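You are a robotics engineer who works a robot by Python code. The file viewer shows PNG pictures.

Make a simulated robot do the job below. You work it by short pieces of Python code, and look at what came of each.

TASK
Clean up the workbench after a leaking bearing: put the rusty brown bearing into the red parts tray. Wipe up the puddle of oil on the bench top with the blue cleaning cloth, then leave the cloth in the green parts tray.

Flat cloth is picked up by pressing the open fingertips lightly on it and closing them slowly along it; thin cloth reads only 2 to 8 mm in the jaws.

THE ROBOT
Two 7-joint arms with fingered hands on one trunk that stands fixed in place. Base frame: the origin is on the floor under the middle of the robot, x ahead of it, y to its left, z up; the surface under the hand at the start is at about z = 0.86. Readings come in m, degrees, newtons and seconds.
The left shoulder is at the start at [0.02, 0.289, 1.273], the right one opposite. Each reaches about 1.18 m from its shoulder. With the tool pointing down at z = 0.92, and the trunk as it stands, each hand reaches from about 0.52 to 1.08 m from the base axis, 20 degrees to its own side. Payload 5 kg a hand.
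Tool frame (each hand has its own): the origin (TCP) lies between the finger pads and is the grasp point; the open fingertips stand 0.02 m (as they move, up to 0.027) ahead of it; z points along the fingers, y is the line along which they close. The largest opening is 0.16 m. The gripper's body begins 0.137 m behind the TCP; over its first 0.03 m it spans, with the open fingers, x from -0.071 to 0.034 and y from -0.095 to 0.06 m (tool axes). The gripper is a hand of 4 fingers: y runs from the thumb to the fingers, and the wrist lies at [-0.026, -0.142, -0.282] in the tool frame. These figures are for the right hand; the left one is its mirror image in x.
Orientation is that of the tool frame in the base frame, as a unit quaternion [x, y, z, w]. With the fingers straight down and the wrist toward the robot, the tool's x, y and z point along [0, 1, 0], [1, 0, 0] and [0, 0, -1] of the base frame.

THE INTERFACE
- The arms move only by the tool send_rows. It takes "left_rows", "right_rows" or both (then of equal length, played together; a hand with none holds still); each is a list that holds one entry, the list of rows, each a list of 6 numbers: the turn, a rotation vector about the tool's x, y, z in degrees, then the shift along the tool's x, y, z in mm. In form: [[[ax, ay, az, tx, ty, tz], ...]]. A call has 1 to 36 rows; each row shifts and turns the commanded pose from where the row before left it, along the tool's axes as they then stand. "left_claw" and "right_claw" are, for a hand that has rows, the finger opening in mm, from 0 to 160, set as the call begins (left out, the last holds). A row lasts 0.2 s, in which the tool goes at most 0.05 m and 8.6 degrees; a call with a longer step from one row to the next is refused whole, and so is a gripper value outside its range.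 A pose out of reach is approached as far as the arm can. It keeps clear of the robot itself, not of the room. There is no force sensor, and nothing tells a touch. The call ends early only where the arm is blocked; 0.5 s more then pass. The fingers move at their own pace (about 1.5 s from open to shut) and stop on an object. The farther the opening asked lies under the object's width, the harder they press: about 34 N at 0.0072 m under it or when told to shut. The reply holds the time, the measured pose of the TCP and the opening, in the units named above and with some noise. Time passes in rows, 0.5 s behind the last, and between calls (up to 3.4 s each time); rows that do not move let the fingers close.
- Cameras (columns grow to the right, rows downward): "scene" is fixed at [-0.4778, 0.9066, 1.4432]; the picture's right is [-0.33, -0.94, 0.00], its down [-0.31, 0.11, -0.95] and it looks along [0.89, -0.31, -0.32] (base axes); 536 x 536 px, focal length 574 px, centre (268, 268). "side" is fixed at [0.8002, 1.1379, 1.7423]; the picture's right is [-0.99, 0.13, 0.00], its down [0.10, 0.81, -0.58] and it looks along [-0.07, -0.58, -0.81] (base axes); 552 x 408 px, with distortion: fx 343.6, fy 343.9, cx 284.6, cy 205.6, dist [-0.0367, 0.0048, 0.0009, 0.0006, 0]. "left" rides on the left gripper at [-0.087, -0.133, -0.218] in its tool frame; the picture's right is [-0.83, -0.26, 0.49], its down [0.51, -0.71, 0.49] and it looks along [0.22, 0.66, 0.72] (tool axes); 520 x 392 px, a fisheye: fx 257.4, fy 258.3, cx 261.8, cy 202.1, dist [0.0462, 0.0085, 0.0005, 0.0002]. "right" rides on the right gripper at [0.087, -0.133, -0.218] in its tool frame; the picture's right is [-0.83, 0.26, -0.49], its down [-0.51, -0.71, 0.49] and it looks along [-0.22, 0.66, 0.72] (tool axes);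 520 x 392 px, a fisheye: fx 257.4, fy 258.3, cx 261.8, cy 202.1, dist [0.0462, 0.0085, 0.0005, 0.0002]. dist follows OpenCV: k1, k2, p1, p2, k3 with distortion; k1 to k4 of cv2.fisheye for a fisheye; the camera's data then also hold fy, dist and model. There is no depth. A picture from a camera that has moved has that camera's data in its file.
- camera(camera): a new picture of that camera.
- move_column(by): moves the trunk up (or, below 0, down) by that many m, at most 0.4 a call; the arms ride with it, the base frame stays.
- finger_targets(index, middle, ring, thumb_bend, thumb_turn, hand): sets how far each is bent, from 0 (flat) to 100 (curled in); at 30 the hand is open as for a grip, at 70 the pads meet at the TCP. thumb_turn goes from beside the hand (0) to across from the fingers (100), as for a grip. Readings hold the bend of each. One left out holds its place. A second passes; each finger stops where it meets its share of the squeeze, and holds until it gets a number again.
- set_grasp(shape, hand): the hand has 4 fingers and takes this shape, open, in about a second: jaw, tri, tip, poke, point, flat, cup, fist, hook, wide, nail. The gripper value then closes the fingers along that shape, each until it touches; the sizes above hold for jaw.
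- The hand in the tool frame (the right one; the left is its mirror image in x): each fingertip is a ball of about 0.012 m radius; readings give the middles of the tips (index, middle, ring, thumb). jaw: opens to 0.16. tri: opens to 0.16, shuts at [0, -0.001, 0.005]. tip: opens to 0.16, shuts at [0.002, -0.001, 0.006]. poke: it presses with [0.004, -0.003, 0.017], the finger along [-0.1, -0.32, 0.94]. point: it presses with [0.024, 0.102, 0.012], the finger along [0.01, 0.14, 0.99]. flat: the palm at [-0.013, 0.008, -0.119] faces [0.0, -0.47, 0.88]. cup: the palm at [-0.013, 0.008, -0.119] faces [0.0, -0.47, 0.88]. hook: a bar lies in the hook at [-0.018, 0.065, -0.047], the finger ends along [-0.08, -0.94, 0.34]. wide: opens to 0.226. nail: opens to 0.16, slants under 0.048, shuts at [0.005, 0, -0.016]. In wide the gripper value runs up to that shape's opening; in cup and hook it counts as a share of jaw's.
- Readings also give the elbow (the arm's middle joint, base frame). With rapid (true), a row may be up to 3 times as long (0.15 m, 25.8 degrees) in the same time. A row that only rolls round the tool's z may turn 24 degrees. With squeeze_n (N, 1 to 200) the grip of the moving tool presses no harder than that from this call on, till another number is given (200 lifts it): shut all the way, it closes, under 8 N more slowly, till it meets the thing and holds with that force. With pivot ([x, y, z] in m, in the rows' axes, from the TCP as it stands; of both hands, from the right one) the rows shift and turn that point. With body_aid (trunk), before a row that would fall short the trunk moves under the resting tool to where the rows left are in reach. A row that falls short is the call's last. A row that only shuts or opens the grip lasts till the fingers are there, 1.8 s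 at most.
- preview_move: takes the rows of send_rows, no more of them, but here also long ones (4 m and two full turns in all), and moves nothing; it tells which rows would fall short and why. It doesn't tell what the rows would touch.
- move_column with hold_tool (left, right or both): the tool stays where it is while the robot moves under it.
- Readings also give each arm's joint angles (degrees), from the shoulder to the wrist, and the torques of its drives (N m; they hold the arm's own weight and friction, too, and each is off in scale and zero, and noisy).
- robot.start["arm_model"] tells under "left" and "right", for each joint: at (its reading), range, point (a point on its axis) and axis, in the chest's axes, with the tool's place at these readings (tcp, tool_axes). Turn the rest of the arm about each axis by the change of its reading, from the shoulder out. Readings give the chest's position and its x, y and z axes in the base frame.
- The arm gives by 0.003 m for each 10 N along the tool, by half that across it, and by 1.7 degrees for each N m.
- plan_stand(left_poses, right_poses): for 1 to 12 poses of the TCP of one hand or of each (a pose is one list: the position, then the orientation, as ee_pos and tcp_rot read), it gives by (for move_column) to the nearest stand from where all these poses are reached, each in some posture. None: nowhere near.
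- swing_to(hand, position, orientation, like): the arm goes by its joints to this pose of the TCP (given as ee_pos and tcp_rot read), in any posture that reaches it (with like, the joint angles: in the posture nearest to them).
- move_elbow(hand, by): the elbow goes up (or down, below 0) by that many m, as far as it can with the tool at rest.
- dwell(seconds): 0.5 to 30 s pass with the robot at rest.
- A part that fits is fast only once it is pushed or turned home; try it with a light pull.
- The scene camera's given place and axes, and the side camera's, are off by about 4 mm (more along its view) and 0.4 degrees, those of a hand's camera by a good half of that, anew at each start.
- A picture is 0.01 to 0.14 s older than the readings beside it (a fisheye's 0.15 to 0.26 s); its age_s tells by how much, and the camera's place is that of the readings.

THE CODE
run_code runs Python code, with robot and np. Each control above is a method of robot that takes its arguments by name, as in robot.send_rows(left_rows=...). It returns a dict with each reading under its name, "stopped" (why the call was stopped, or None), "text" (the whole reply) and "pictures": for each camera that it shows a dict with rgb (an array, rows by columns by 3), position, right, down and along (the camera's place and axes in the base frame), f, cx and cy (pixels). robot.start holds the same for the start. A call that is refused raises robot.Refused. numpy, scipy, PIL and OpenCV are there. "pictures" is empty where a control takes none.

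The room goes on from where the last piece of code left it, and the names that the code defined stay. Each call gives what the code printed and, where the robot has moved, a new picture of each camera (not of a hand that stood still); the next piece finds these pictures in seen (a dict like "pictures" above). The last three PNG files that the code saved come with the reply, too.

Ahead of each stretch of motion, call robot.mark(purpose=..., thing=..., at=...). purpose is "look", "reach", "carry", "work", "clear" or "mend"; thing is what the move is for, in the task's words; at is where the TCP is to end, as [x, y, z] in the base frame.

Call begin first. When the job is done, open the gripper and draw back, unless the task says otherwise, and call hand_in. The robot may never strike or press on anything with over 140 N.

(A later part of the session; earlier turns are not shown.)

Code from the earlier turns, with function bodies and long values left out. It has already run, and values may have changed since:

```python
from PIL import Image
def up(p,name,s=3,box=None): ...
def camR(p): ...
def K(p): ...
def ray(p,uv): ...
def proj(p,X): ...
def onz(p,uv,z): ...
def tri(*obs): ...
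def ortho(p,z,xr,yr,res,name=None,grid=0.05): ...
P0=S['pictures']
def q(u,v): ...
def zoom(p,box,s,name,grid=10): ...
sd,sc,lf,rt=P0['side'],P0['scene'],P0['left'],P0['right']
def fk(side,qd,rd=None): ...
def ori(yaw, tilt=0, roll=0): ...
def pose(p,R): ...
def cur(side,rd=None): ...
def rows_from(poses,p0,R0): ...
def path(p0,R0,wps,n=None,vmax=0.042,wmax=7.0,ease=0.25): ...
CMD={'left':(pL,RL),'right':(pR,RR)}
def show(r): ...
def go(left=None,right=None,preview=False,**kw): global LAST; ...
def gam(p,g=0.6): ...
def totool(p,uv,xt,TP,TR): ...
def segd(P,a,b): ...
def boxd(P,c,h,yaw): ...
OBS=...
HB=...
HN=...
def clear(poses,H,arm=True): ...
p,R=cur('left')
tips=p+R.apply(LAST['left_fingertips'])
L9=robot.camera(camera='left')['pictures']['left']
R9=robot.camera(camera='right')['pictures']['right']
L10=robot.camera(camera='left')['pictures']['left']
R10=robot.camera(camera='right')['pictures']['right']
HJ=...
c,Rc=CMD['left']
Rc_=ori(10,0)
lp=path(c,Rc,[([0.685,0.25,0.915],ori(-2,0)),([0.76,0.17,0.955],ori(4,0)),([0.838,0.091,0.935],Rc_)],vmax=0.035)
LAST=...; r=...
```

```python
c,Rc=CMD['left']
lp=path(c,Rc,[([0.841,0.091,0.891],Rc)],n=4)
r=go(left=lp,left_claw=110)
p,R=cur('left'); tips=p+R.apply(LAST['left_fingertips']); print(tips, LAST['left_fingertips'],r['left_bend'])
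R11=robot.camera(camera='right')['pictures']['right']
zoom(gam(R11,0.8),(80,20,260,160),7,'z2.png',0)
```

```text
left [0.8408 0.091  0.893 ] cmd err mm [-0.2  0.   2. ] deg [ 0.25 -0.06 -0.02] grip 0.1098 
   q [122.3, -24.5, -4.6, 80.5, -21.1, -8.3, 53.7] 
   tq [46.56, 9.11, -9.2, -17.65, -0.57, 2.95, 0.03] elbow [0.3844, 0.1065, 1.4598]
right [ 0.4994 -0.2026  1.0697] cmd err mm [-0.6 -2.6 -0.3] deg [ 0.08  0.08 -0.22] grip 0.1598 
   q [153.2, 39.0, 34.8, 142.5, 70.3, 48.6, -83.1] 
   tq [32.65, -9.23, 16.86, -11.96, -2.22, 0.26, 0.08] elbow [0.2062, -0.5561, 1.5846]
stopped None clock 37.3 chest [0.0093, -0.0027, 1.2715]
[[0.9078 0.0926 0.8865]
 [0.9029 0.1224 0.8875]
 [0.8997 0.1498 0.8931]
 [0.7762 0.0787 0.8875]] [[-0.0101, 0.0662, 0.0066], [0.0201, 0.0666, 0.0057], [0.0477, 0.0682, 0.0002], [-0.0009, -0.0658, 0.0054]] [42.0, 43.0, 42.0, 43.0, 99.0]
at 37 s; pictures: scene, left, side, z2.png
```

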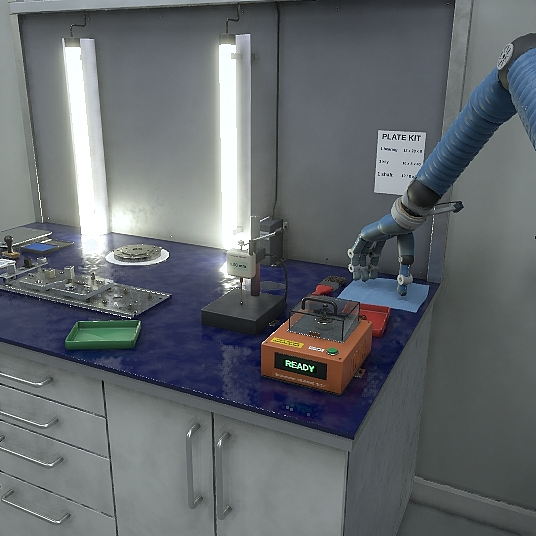

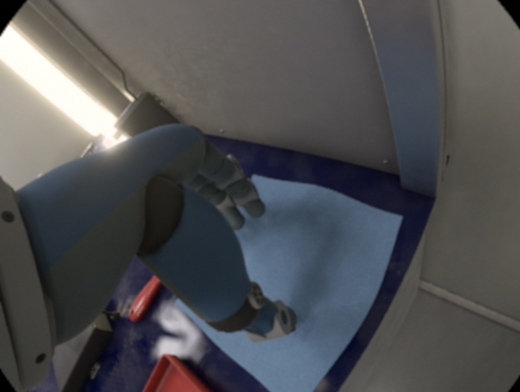

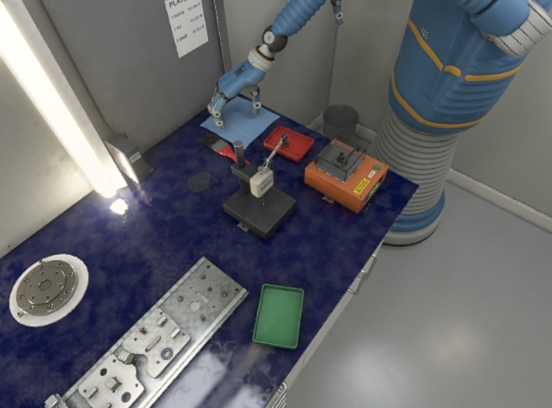

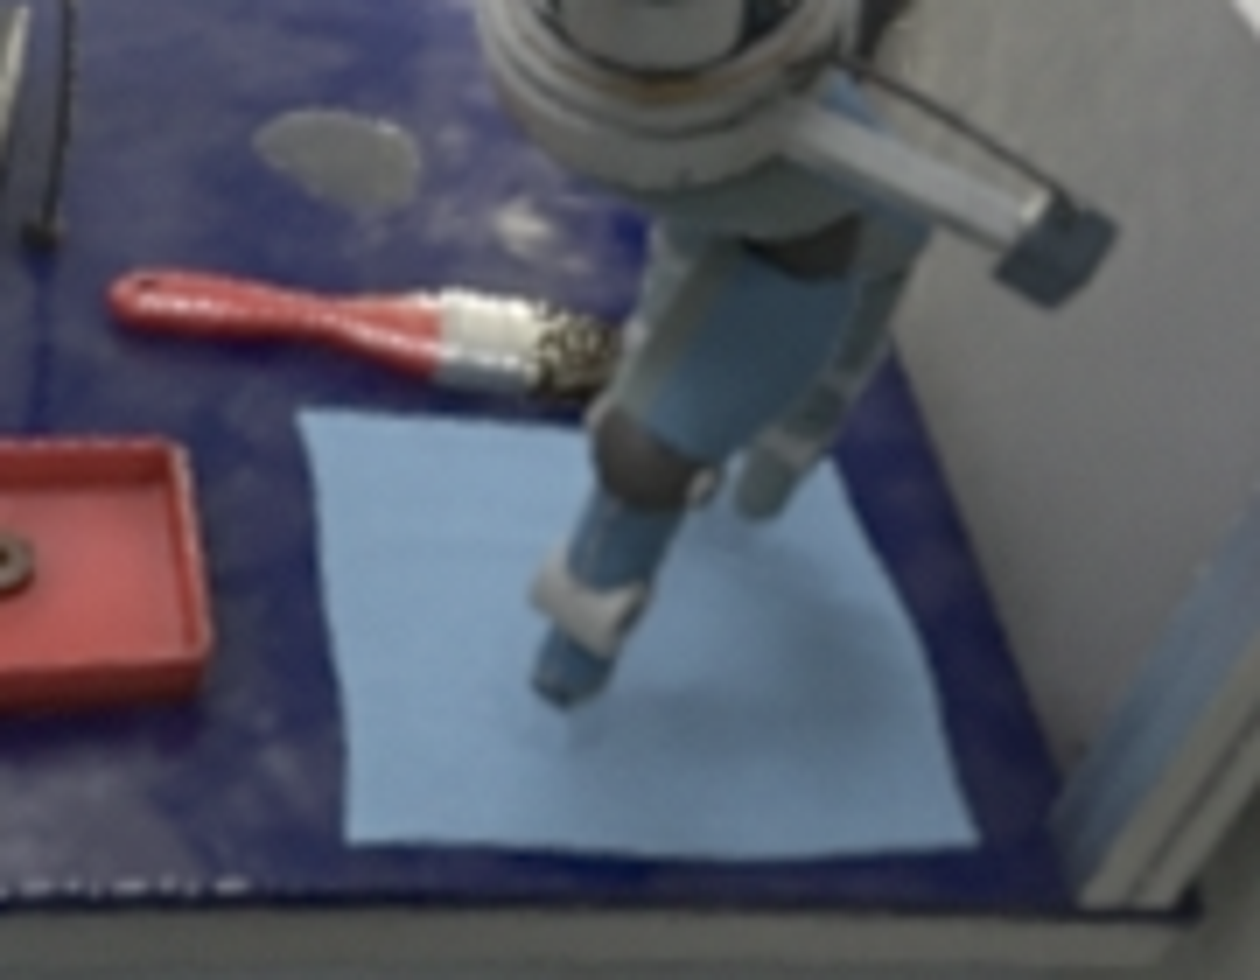

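```python
c,Rc=CMD['left']
r=go(left=[(c+[0,0,-z],Rc) for z in (0.006,0.012,0.0165)])
p,R=cur('left'); tips=p+R.apply(LAST['left_fingertips']); print(tips, LAST['left_fingertips'],r['left_bend'])
```

```text
left [0.8421 0.0913 0.8795] cmd err mm [1.1 0.3 5. ] deg [ 0.26 -0.22  0.07] grip 0.1114 
   q [120.8, -24.6, -5.0, 79.8, -25.6, -7.7, 58.4] 
   tq [42.17, 7.44, -7.75, -15.21, -0.58, 2.08, -0.05] elbow [0.3872, 0.106, 1.4506]
right [ 0.4993 -0.2026  1.0697] cmd err mm [-0.7 -2.6 -0.3] deg [ 0.08  0.08 -0.22] grip 0.1598 
   q [153.2, 38.9, 34.8, 142.4, 70.3, 48.6, -83.1] 
   tq [32.46, -8.82, 16.81, -12.08, -2.08, 0.09, 0.27] elbow [0.2062, -0.5561, 1.5846]
stopped None clock 38.5 chest [0.0085, -0.0028, 1.2714]
[[0.9091 0.093  0.8732]
 [0.9042 0.1228 0.8742]
 [0.9009 0.1502 0.8798]
 [0.7747 0.079  0.8743]] [[-0.0101, 0.0662, 0.0066], [0.0201, 0.0666, 0.0057], [0.0477, 0.0682, 0.0002], [-0.0004, -0.0685, 0.0049]] [42.0, 43.0, 42.0, 42.0, 99.0]
at 39 s; pictures: scene, left, side
```

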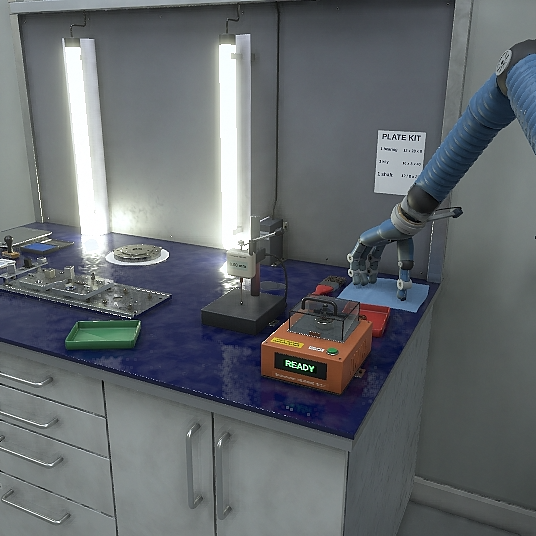

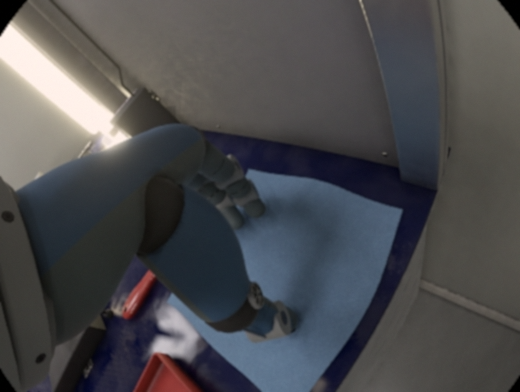

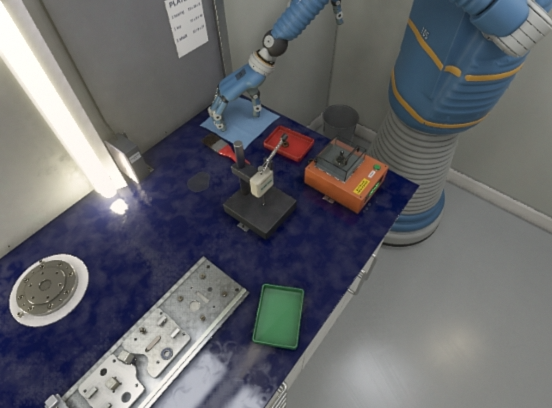

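```python
def quiet(**kw):
    global LAST
    lp=kw.pop('left'); r=robot.send_rows(left_rows=[rows_from(lp,*CMD['left'])],**kw); LAST=r; CMD['left']=lp[-1]
    p,R=cur('left'); t=p+R.apply(r['left_fingertips'])
    print('t',r['clock'],'p',p,'err',np.round((p-CMD['left'][0])*1000,1),'grip',r['left_grip_width'],'tipz',t[:,2],'tq',r['left_joint torques'],r['stopped'])
    return r
c,Rc=CMD['left']
for w in (90,70,50):
    r=quiet(left=[(c,Rc)],left_claw=w)
R11=robot.camera(camera='right')['pictures']['right']
zoom(gam(R11,0.8),(80,20,260,160),7,'z2.png',0)
```

```text
t 39.4 p [0.8426 0.0909 0.88  ] err [ 1.6 -0.1  5.5] grip 0.0937 tipz [0.8738 0.8742 0.8808 0.8746] tq [42.32, 7.87, -8.2, -13.97, -0.64, 1.97, 0.01] None
t 40.2 p [0.8422 0.0907 0.8802] err [ 1.2 -0.3  5.7] grip 0.0448 tipz [0.8762 0.8752 0.8797 0.8787] tq [43.14, 8.58, -7.96, -15.11, -0.74, 1.82, -0.25] None
t 41.5 p [0.8413 0.0906 0.8819] err [ 0.3 -0.4  7.4] grip 0.051 tipz [0.8749 0.8752 0.8811 0.8765] tq [40.91, 6.8, -7.38, -13.72, -0.56, 1.84, -0.22] None
at 42 s; pictures: scene, left, side, z2.png
```

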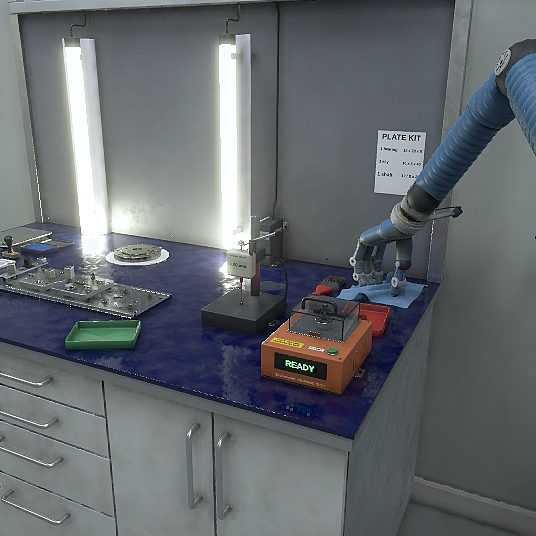

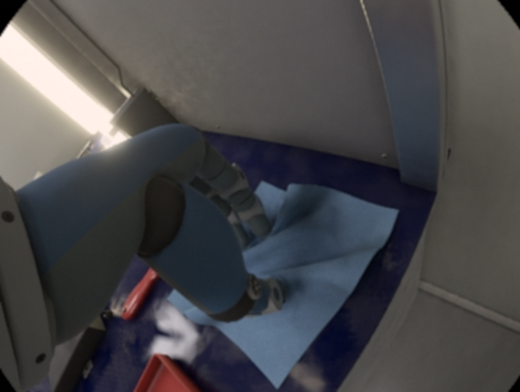

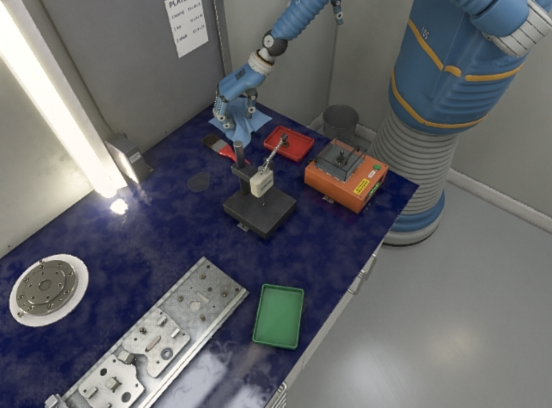

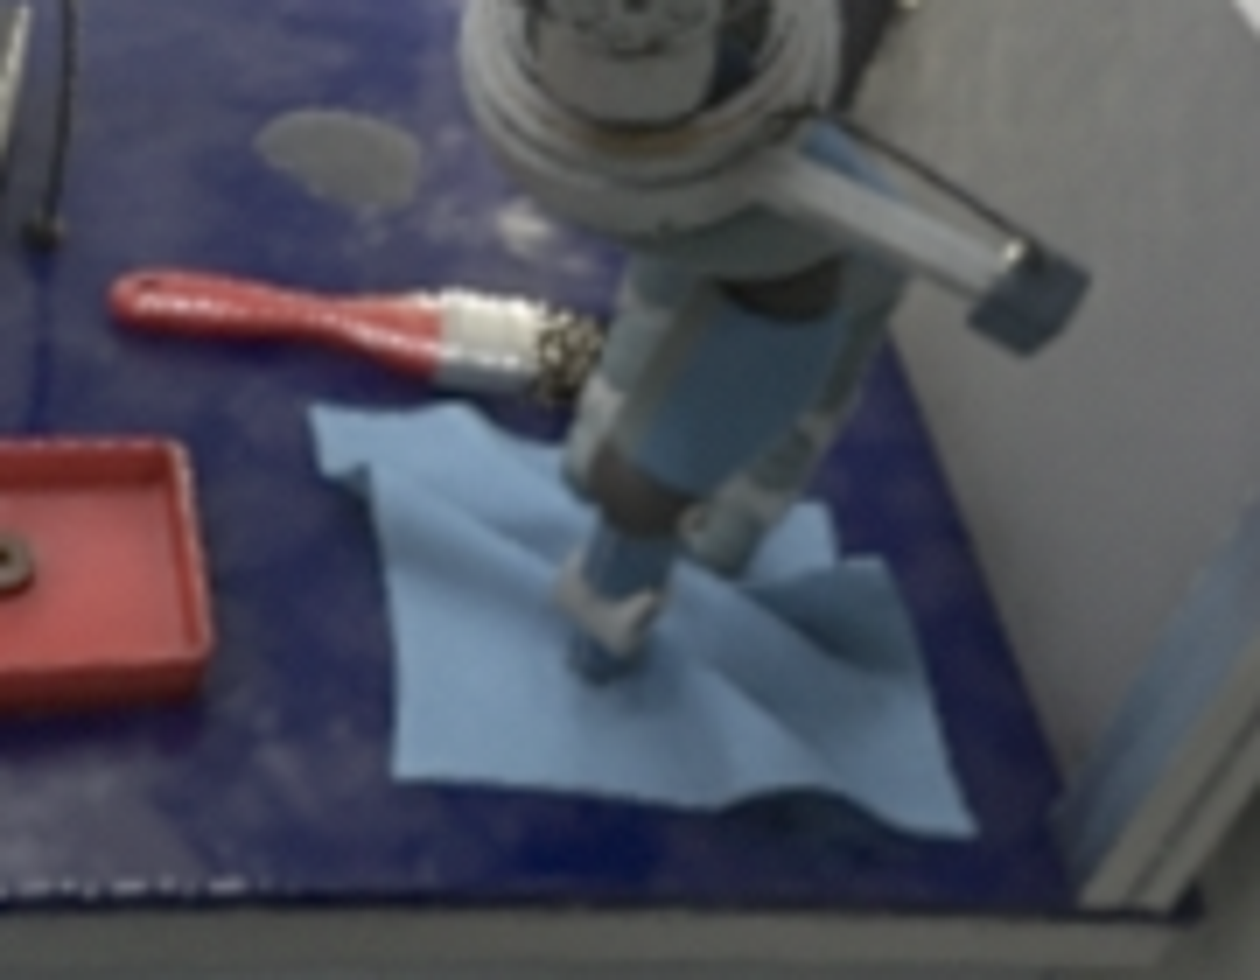

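```python
c,Rc=CMD['left']
r=quiet(left=[(c,Rc)],left_claw=25)
r=quiet(left=[(c,Rc)]*3,left_claw=0)
print(r['left_fingertips'],r['left_bend'])
R11=robot.camera(camera='right')['pictures']['right']
zoom(gam(R11,0.8),(80,20,260,160),7,'z2.png',0)
L11=robot.camera(camera='left')['pictures']['left']
zoom(gam(L11,0.8),(150,150,420,392),4,'z1.png',0)
```

```text
t 42.4 p [0.8427 0.0908 0.8769] err [ 1.7 -0.2  2.4] grip 0.0278 tipz [0.8742 0.8737 0.8759 0.8785] tq [44.91, 8.35, -7.96, -15.52, -0.73, 1.67, -0.25] None
t 43.7 p [0.841  0.091  0.8803] err [0.  0.  5.8] grip 0.0089 tipz [0.8755 0.8764 0.8791 0.8793] tq [42.7, 7.71, -7.28, -14.81, -0.48, 2.29, -0.03] None
[[-0.0108, 0.0154, 0.0049], [0.0191, 0.0124, 0.004], [0.0488, 0.0127, 0.0014], [-0.0021, -0.0066, 0.001]] [69.0, 71.0, 70.0, 69.0, 100.0]
at 44 s; pictures: scene, left, side, z2.png, z1.png
```

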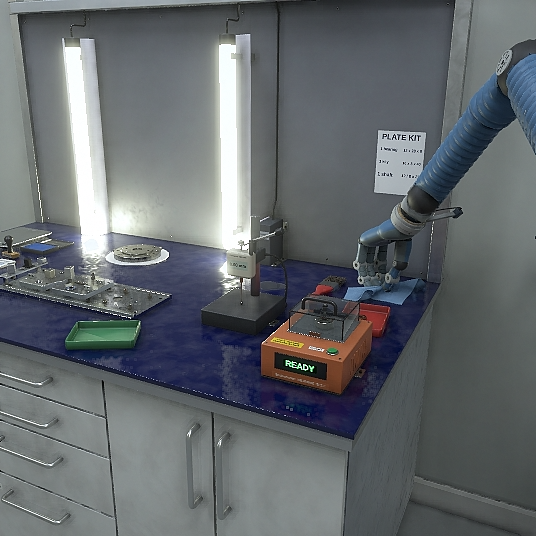

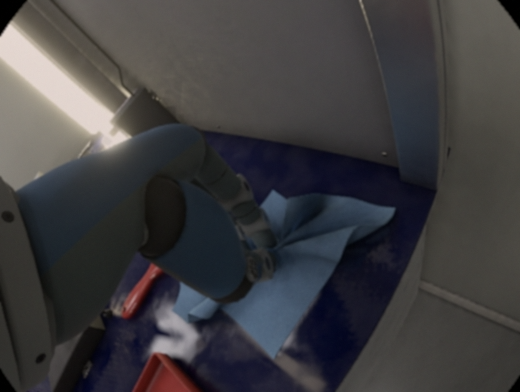

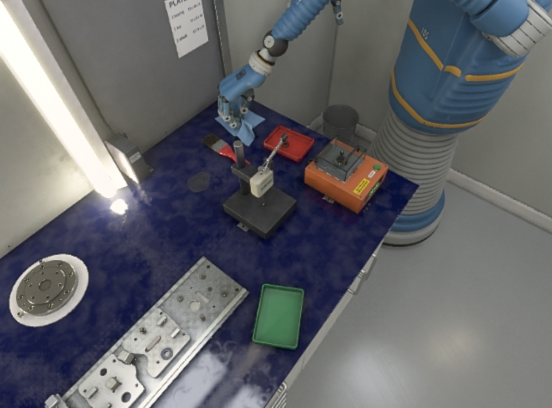

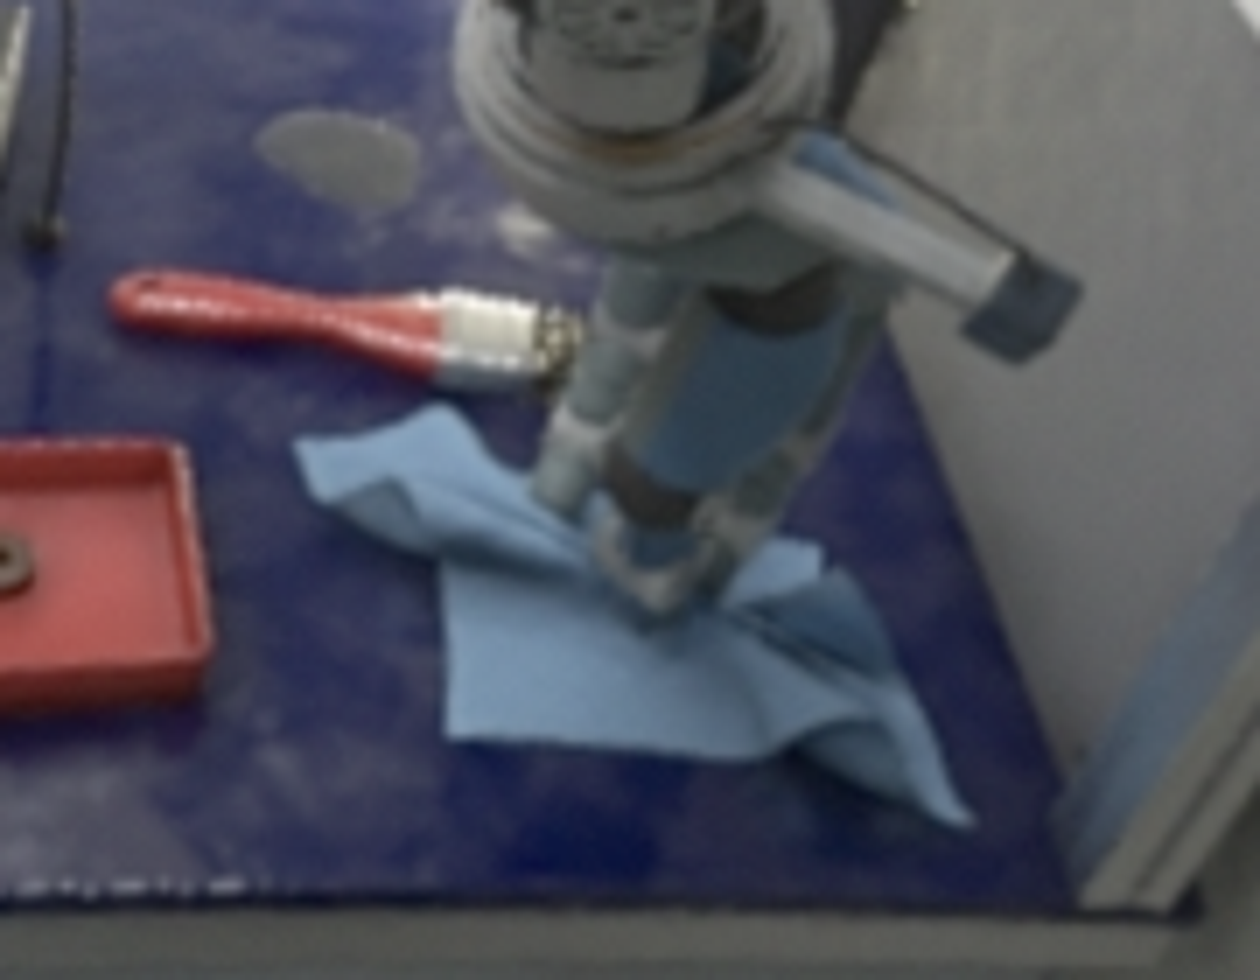

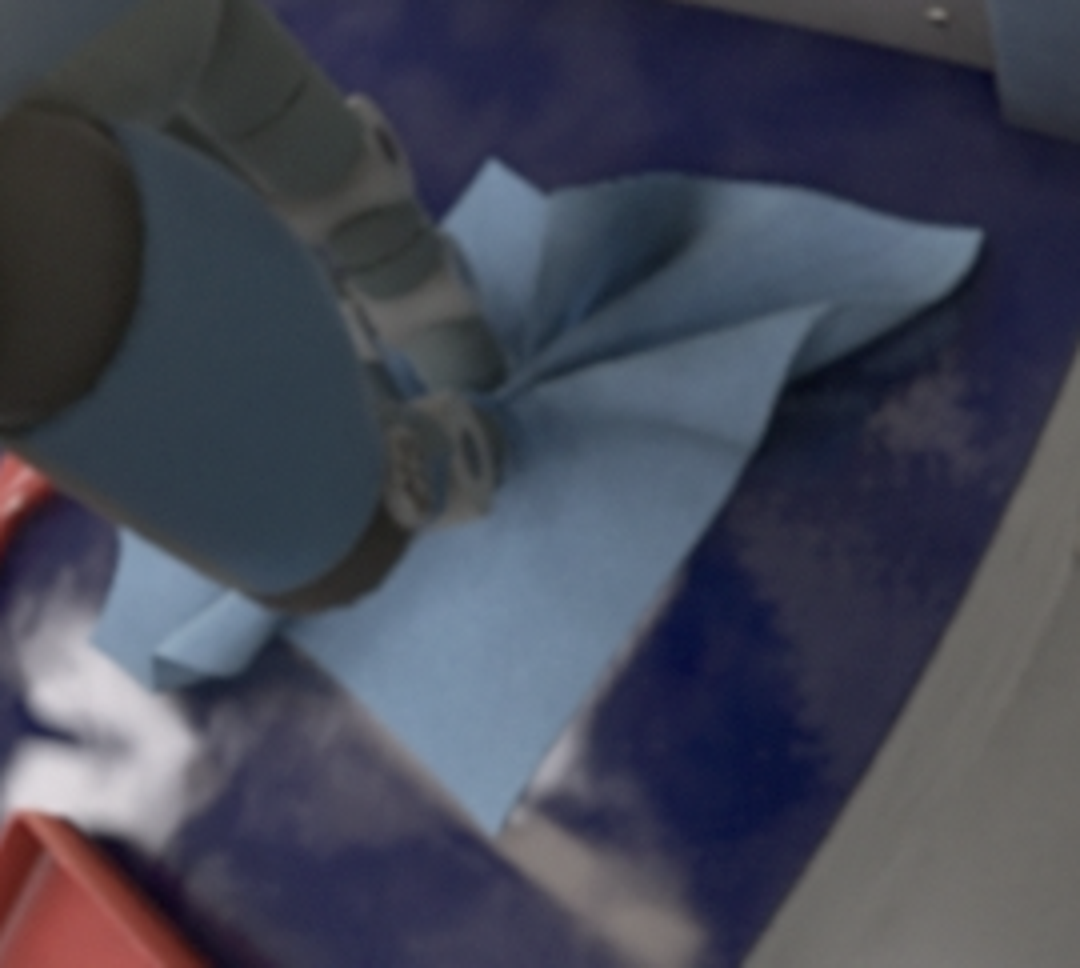

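```python
robot.mark(purpose='carry',thing='blue cleaning cloth',at=[0.99,0.38,0.885])
HC=HB+[([-0.002,-0.04,-0.02],0.017),([0,0,0.003],0.022),([0.048,0.013,0],0.013),([-0.011,0.05,-0.035],0.016),([0.05,0.05,-0.04],0.016),([-0.011,0.06,-0.07],0.016),([0.05,0.06,-0.07],0.016)]
c,Rc=CMD['left']
lp=path(c,Rc,[([0.841,0.095,0.95],ori(10,1)),([0.862,0.16,1.05],ori(15,5))],vmax=0.028)
print(len(lp)); clear(lp,HC)
r=go(left=lp,preview=True)
if 'short' not in r['text']:
    r=go(left=lp); print(r['left_fingertips'])
    R12=robot.camera(camera='right')['pictures']['right']
    zoom(gam(R12,0.8),(40,0,260,150),6,'z2.png',10)
    sc3=robot.camera(camera='scene')['pictures']['scene']
    zoom(gam(sc3,0.8),(230,180,450,340),6,'z1.png',10)
```

```text
10
{}
every row is in reach
left fingertips at the last pose, as now bent (base frame): [[0.878, 0.153, 1.049], [0.868, 0.181, 1.05], [0.861, 0.21, 1.053], [0.855, 0.156, 1.051]]
left [0.8597 0.1585 1.0521] cmd err mm [-2.3 -1.5  2.1] deg [ 0.07  0.19 -0.27] grip 0.0054 
   q [136.3, -17.2, -1.1, 84.9, -28.6, -14.4, 56.0] 
   tq [45.56, 7.9, -7.51, -19.95, -1.1, 2.96, 0.1] elbow [0.3389, 0.1589, 1.556]
right [ 0.4999 -0.202   1.0693] cmd err mm [-0.1 -2.  -0.7] deg [ 0.08  0.08 -0.22] grip 0.1598 
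   q [153.2, 39.0, 34.7, 142.5, 70.4, 48.5, -83.2] 
   tq [34.01, -8.91, 17.05, -11.97, -2.17, 0.35, 0.1] elbow [0.2079, -0.5545, 1.5816]
stopped None clock 46.2 chest [0.009, -0.0025, 1.2728]
[[-0.0108, 0.015, 0.0056], [0.0196, 0.01, 0.0041], [0.0493, 0.0078, 0.0004], [-0.0021, -0.0066, 0.001]]
at 47 s; pictures: scene, left, side, z2.png, z1.png
```

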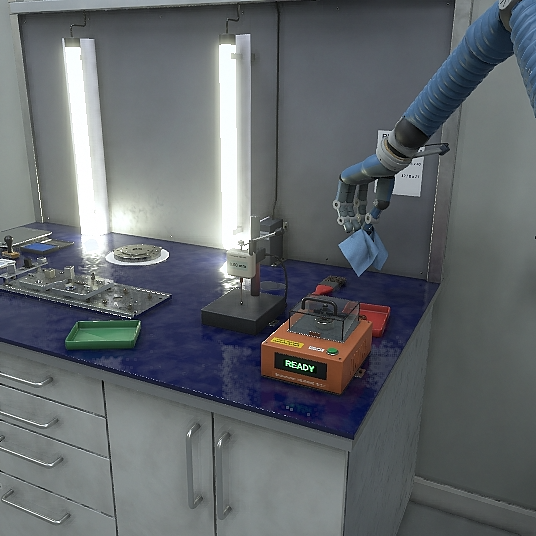

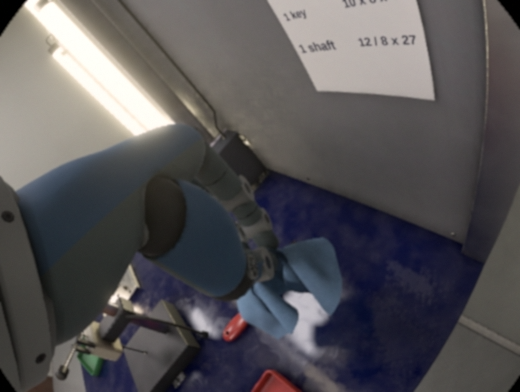

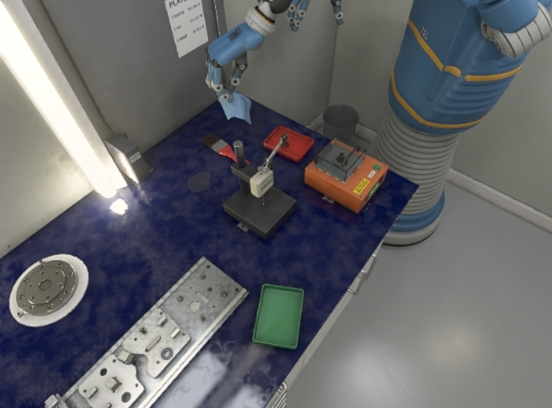

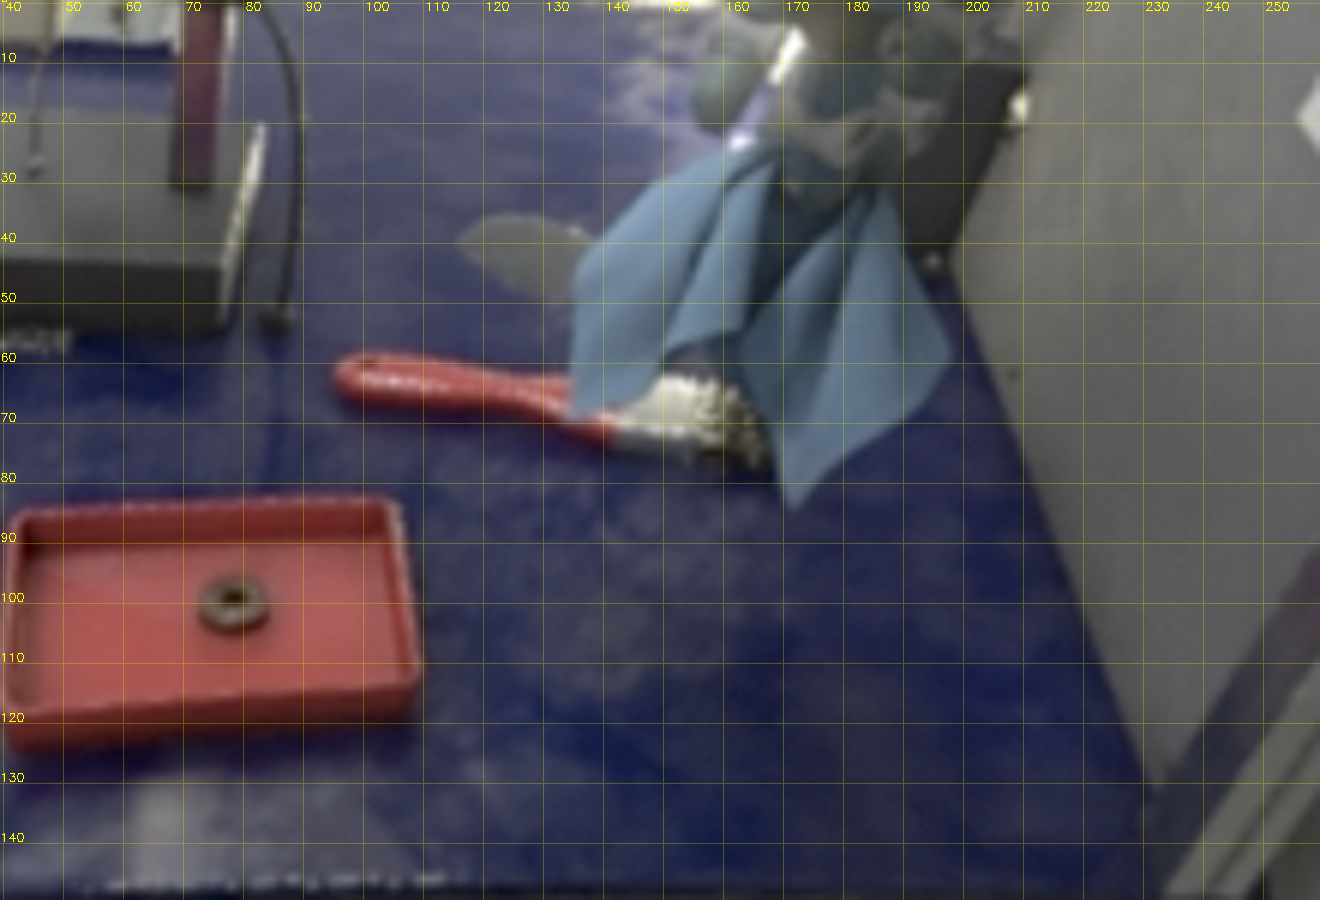

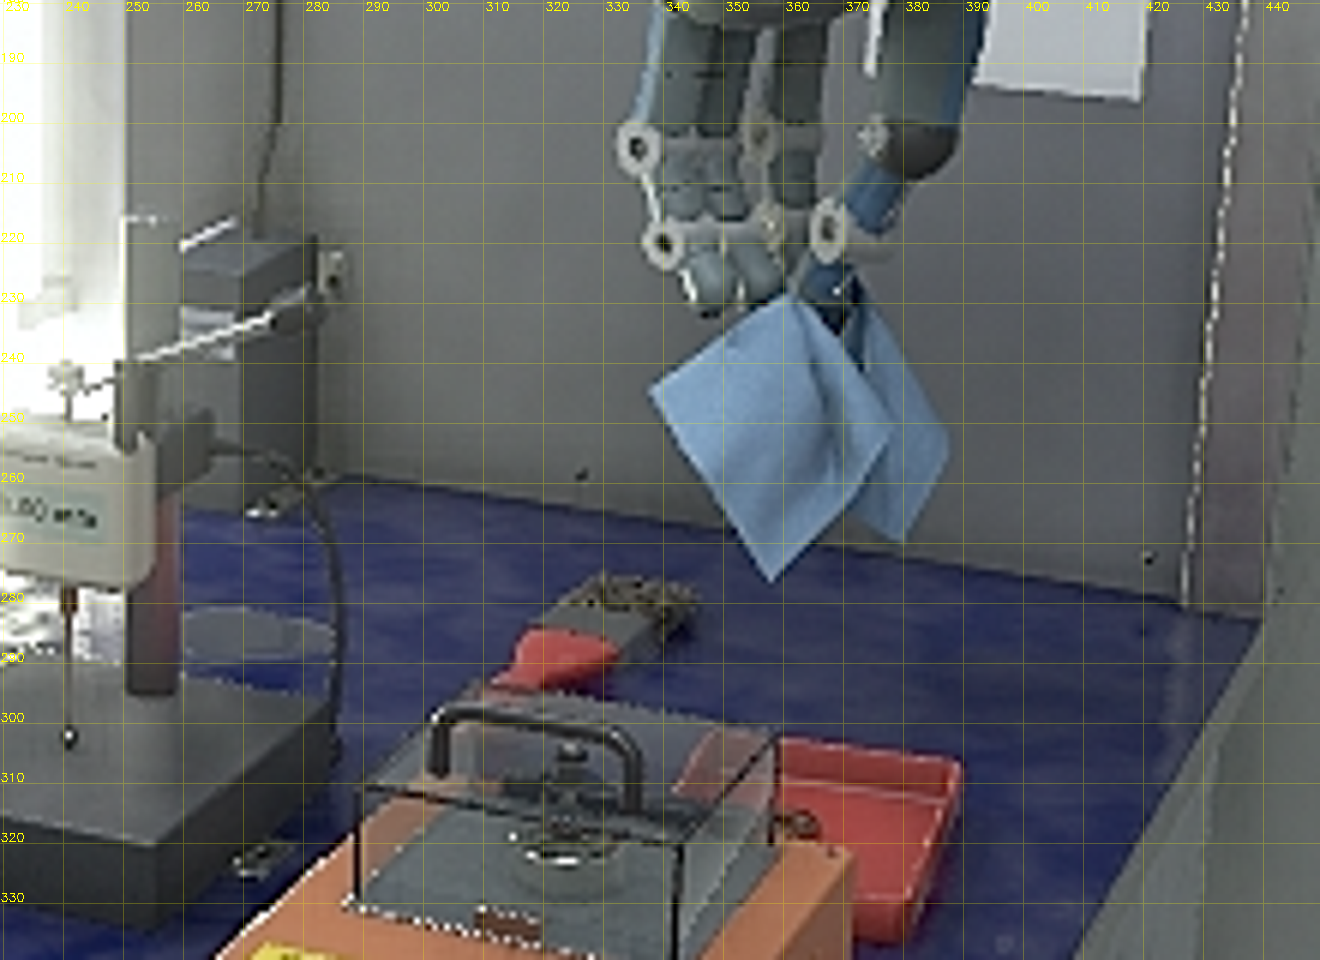

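```python
a=ortho(P0['side'],0.859,(0.90,1.08),(0.29,0.47),0.0004,None,grid=0.02)
b=ortho(P0['right'],0.859,(0.90,1.08),(0.29,0.47),0.0004,None,grid=0.02)
d=ortho(R11,0.859,(0.90,1.08),(0.29,0.47),0.0004,None,grid=0.02)
Image.fromarray(np.hstack([a,b,d])).save('z1.png')
print('cable',tri((sc3,(281,262)),(rt,(99,80))),tri((sc3,(285.5,282)),(rt,(106.5,108))),tri((sc3,(284,305)),(rt,(102,143)),(R12,(85,53))))
Rw=ori(32,14)
c,Rc=CMD['left']
PC=np.array([0.995,0.376])
lp=path(c,Rc,[([0.945,0.30,1.05],ori(26,12)),([0.992,0.372,1.0],Rw),([0.995,0.376,0.886],Rw)],vmax=0.032)
print(len(lp)); clear(lp,HC)
circ=[(np.r_[PC+0.04*np.array([np.cos(a),np.sin(a)]),0.876],Rw) for a in np.linspace(0,2*np.pi,13)]
clear(circ,HC)
r=go(left=lp+circ,preview=True)
```

```text
cable (array([0.8312, 0.4162, 0.9888]), [array([-2. , -3.2]), array([-0.4,  6.2])]) (array([0.8406, 0.4016, 0.9302]), [array([-2.7, -3.5]), array([-0.1,  6.7])]) (array([0.8318, 0.4025, 0.8628]), [array([-0.5, -1.4]), array([-0.7, -0. ]), array([0. , 1.4])])
16
{'column': (0.079, 15, 4), 'bracket': (0.07, 15, 4), 'cable': (0.04, 15, 2)}
{'column': (0.039, 4, 4), 'lever': (0.073, 3, 19), 'bracket': (0.03, 4, 4), 'cable': (0.005, 5, 4), 'gbase': (0.061, 5, 13), 'lampbox': (0.057, 11, 16)}
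every row is in reach
left fingertips at the last pose, as now bent (base frame): [[1.054, 0.375, 0.878], [1.033, 0.398, 0.879], [1.016, 0.422, 0.881], [1.03, 0.371, 0.877]]
at 50 s; pictures: scene, side, z1.png
```

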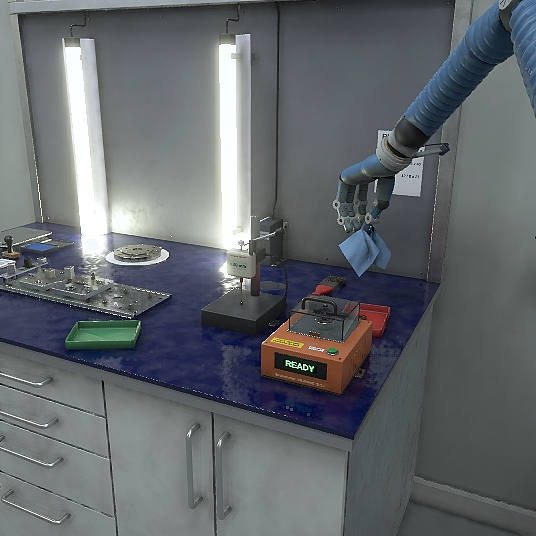

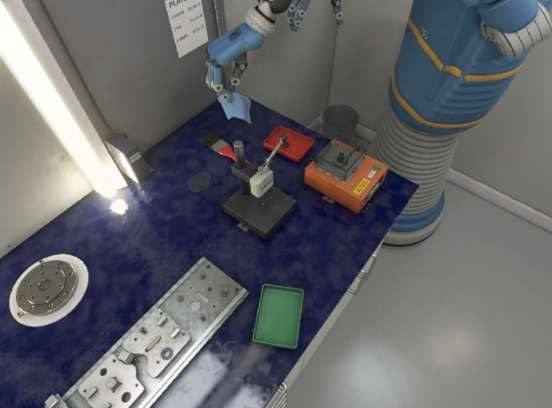

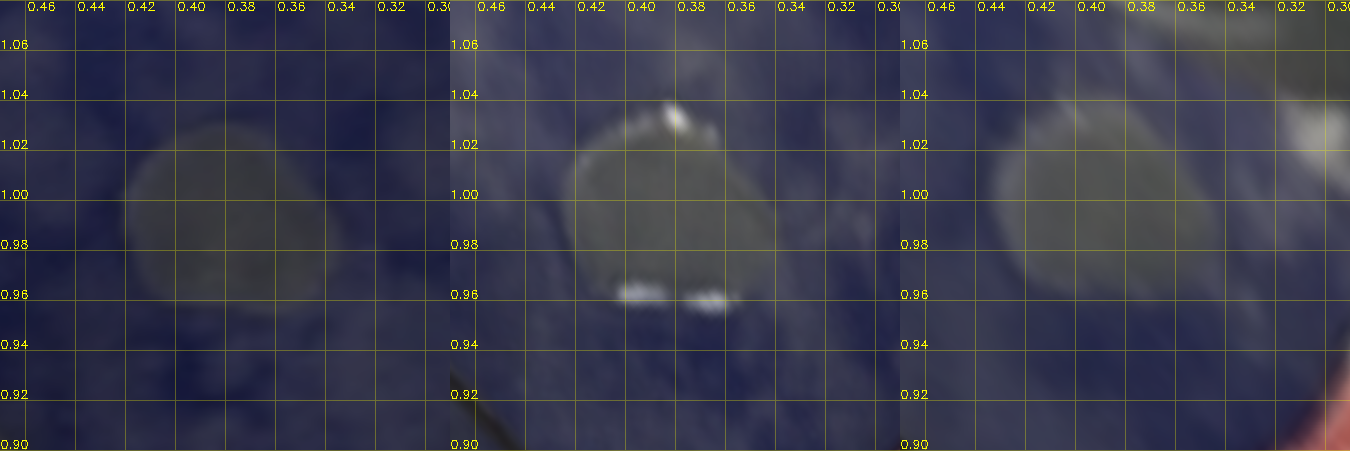

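```python
OBS['cable']=lambda P:np.min([segd(P,(0.8355,0.457,1.01),(0.835,0.416,0.992)),segd(P,(0.835,0.416,0.992),(0.841,0.40,0.94)),segd(P,(0.841,0.40,0.94),(0.833,0.40,0.86))],axis=0)-0.007
Rw=ori(38,13)
PC=np.array([0.994,0.371])
lp=path(c,Rc,[([0.945,0.30,1.05],ori(29,11)),([0.991,0.368,1.0],Rw),(np.r_[PC,0.886],Rw)],vmax=0.032)
circ=[(np.r_[PC+0.036*np.array([np.cos(a),np.sin(a)]),0.874],Rw) for a in np.linspace(0,2*np.pi,13)]
clear(lp,HC); clear(circ,HC)
r=go(left=lp+circ,preview=True)
if 'short' not in r['text']:
    r=go(left=lp); print(r['left_fingertips'])
    R13=robot.camera(camera='right')['pictures']['right']
    zoom(gam(R13,0.8),(60,0,220,100),8,'z2.png',0)
    sd3=robot.camera(camera='side')['pictures']['side']
    zoom(gam(sd3,0.8),(140,110,280,230),8,'z1.png',0)
    L13=robot.camera(camera='left')['pictures']['left']
    zoom(gam(L13,0.8),(150,150,420,392),4,'z3.png',0)
```

```text
{'cable': (0.061, 15, 4)}
{'column': (0.055, 4, 4), 'bracket': (0.045, 4, 4), 'cable': (0.024, 5, 4), 'gbase': (0.065, 4, 13), 'lampbox': (0.062, 11, 16)}
every row is in reach
left fingertips at the last pose, as now bent (base frame): [[1.049, 0.372, 0.875], [1.026, 0.392, 0.876], [1.006, 0.415, 0.879], [1.025, 0.365, 0.875]]
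left [0.9951 0.3704 0.8903] cmd err mm [ 1.1 -0.6  4.3] deg [ 0.31 -0.22  0.17] grip 0.0049 
   q [102.5, -14.4, -28.4, 52.9, -26.0, -19.8, 77.3] 
   tq [54.25, -0.86, -11.92, -17.72, -1.67, 1.26, 0.08] elbow [0.4549, 0.1948, 1.3394]
right [ 0.4997 -0.2019  1.0695] cmd err mm [-0.3 -1.9 -0.5] deg [ 0.08  0.08 -0.22] grip 0.1598 
   q [153.4, 39.2, 34.7, 142.7, 70.3, 48.6, -83.2] 
   tq [32.19, -8.98, 16.18, -11.83, -2.28, 0.26, 0.11] elbow [0.2042, -0.5576, 1.5837]
stopped None clock 55.3 chest [0.0101, 0.0001, 1.2721]
[[-0.0093, 0.0142, 0.0062], [0.0196, 0.01, 0.0041], [0.049, 0.0077, 0.0009], [-0.0008, -0.0063, 0.001]]
at 55 s; pictures: scene, left, side, z2.png, z1.png, z3.png
```

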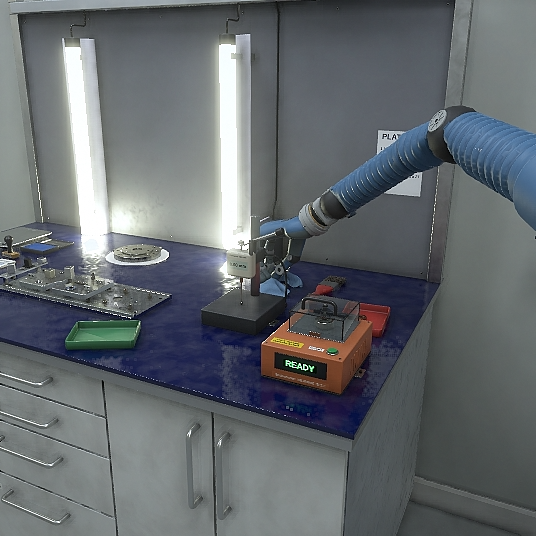

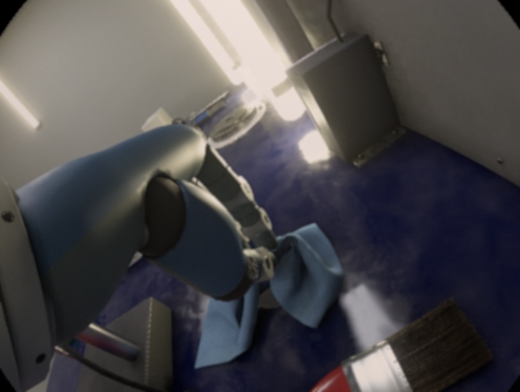

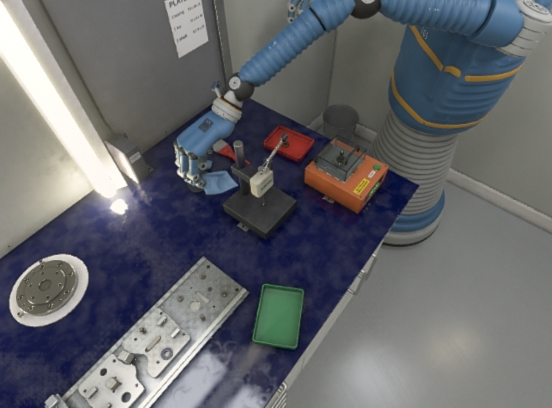

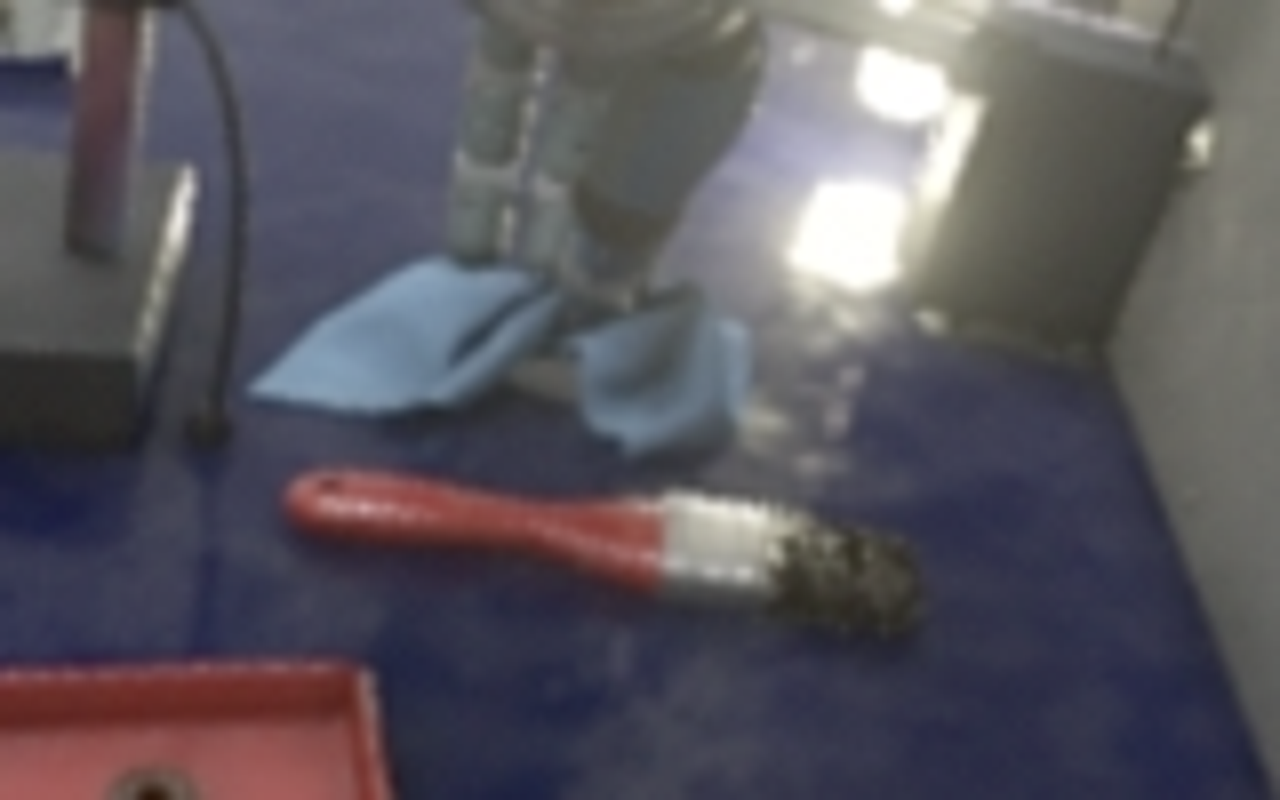

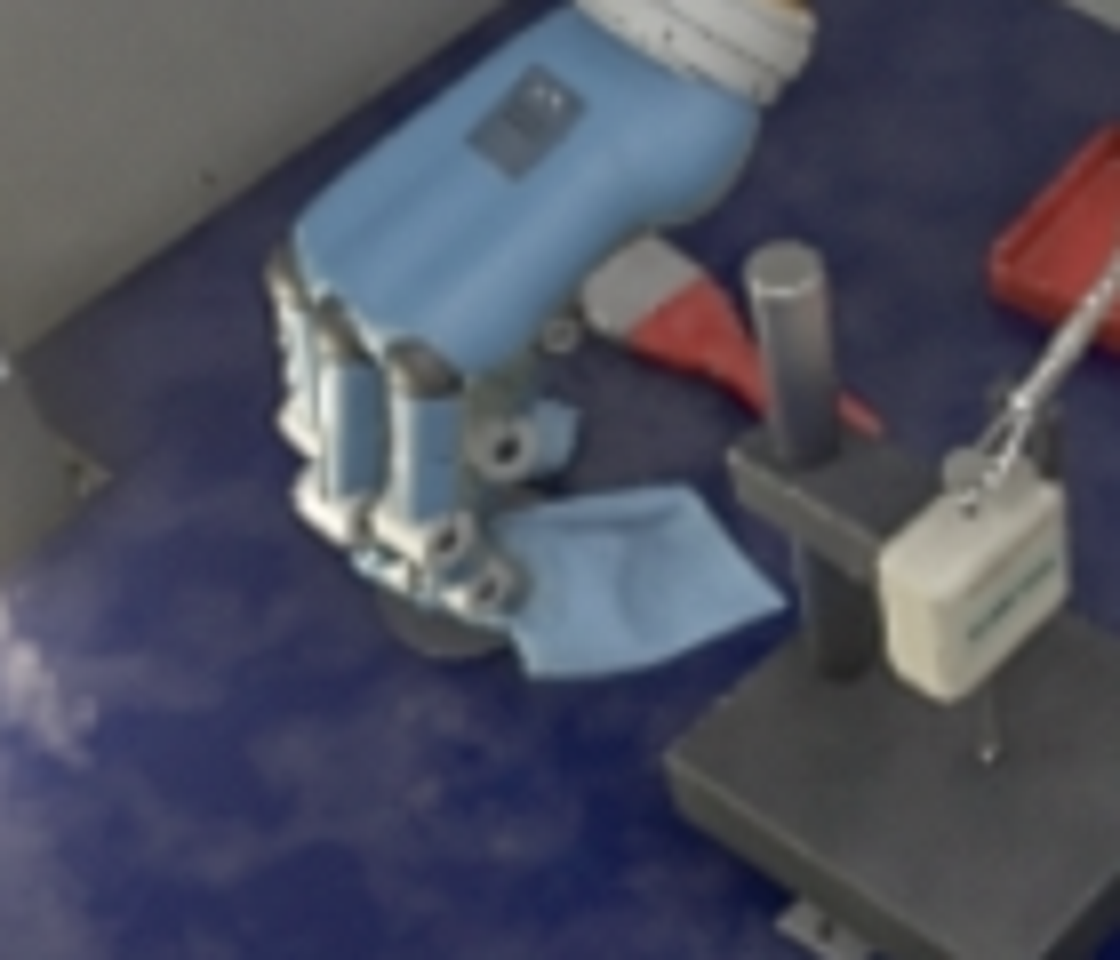

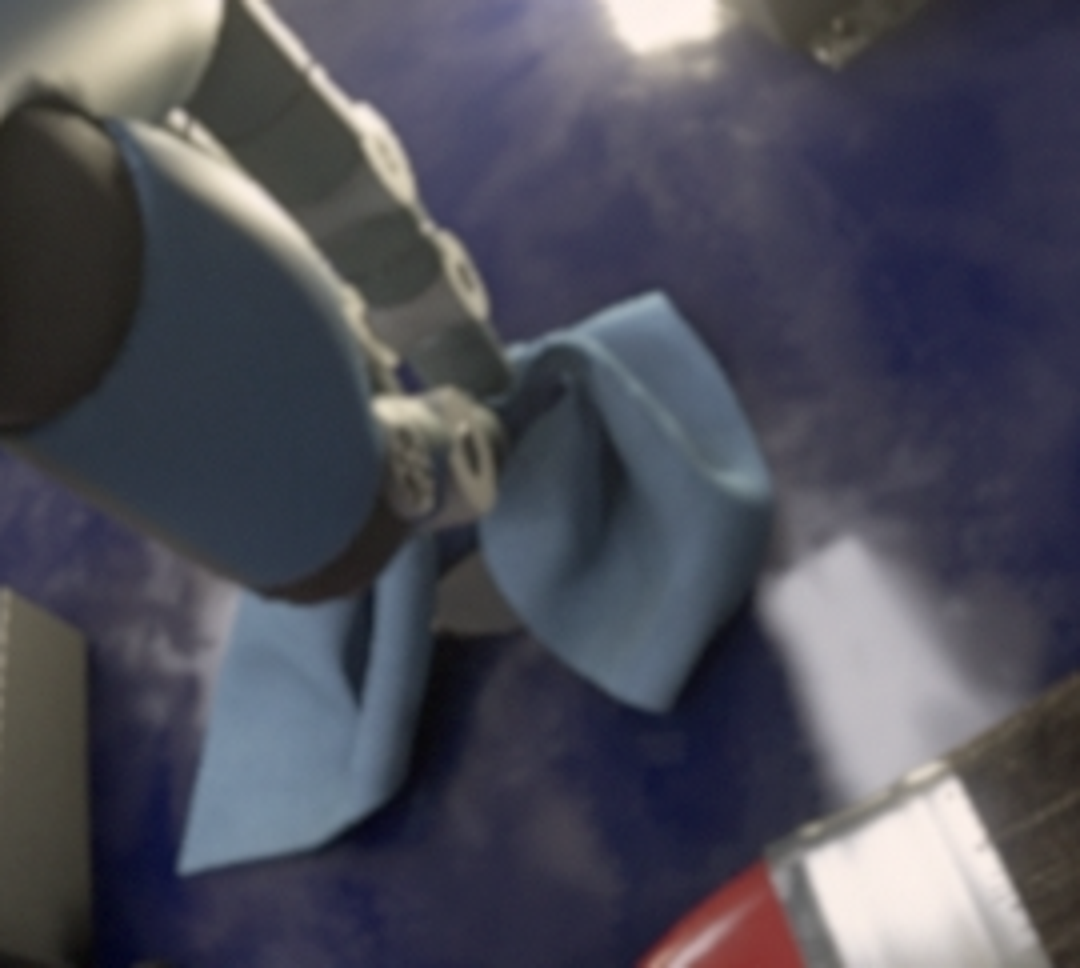

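```python
robot.mark(purpose='work',thing='puddle of oil',at=[0.994,0.371,0.879])
c,Rc=CMD['left']
r=quiet(left=[(c+[0,0,-z],Rc) for z in (0.005,0.009,0.011)])
print(r['left_fingertips'])
def views(n='z1.png'):
    global Rv,Sv,Lv,Cv
    Rv=robot.camera(camera='right')['pictures']['right']; Sv=robot.camera(camera='side')['pictures']['side']; Lv=robot.camera(camera='left')['pictures']['left']; Cv=robot.camera(camera='scene')['pictures']['scene']
    a=zoom(gam(Rv,0.8),(70,5,190,85),6,None,0); b=zoom(gam(Sv,0.8),(150,140,270,220),6,None,0)
    c_=zoom(gam(Lv,0.8),(160,190,400,390),3,None,0); d=zoom(gam(Cv,0.8),(220,225,340,325),6,None,0)
    Image.fromarray(np.vstack([np.hstack([a,b]),np.hstack([c_,d])])).save(n)
views()
```

```text
t 56.1 p [0.9945 0.3713 0.8819] err [0.5 0.3 6.9] grip 0.0052 tipz [0.8791 0.8803 0.8829 0.8795] tq [50.88, -1.35, -11.27, -16.77, -1.41, 1.36, 0.05] None
[[-0.0093, 0.0142, 0.0062], [0.0196, 0.01, 0.0041], [0.049, 0.0077, 0.0009], [-0.0008, -0.0063, 0.001]]
at 56 s; pictures: scene, left, side, z1.png
```

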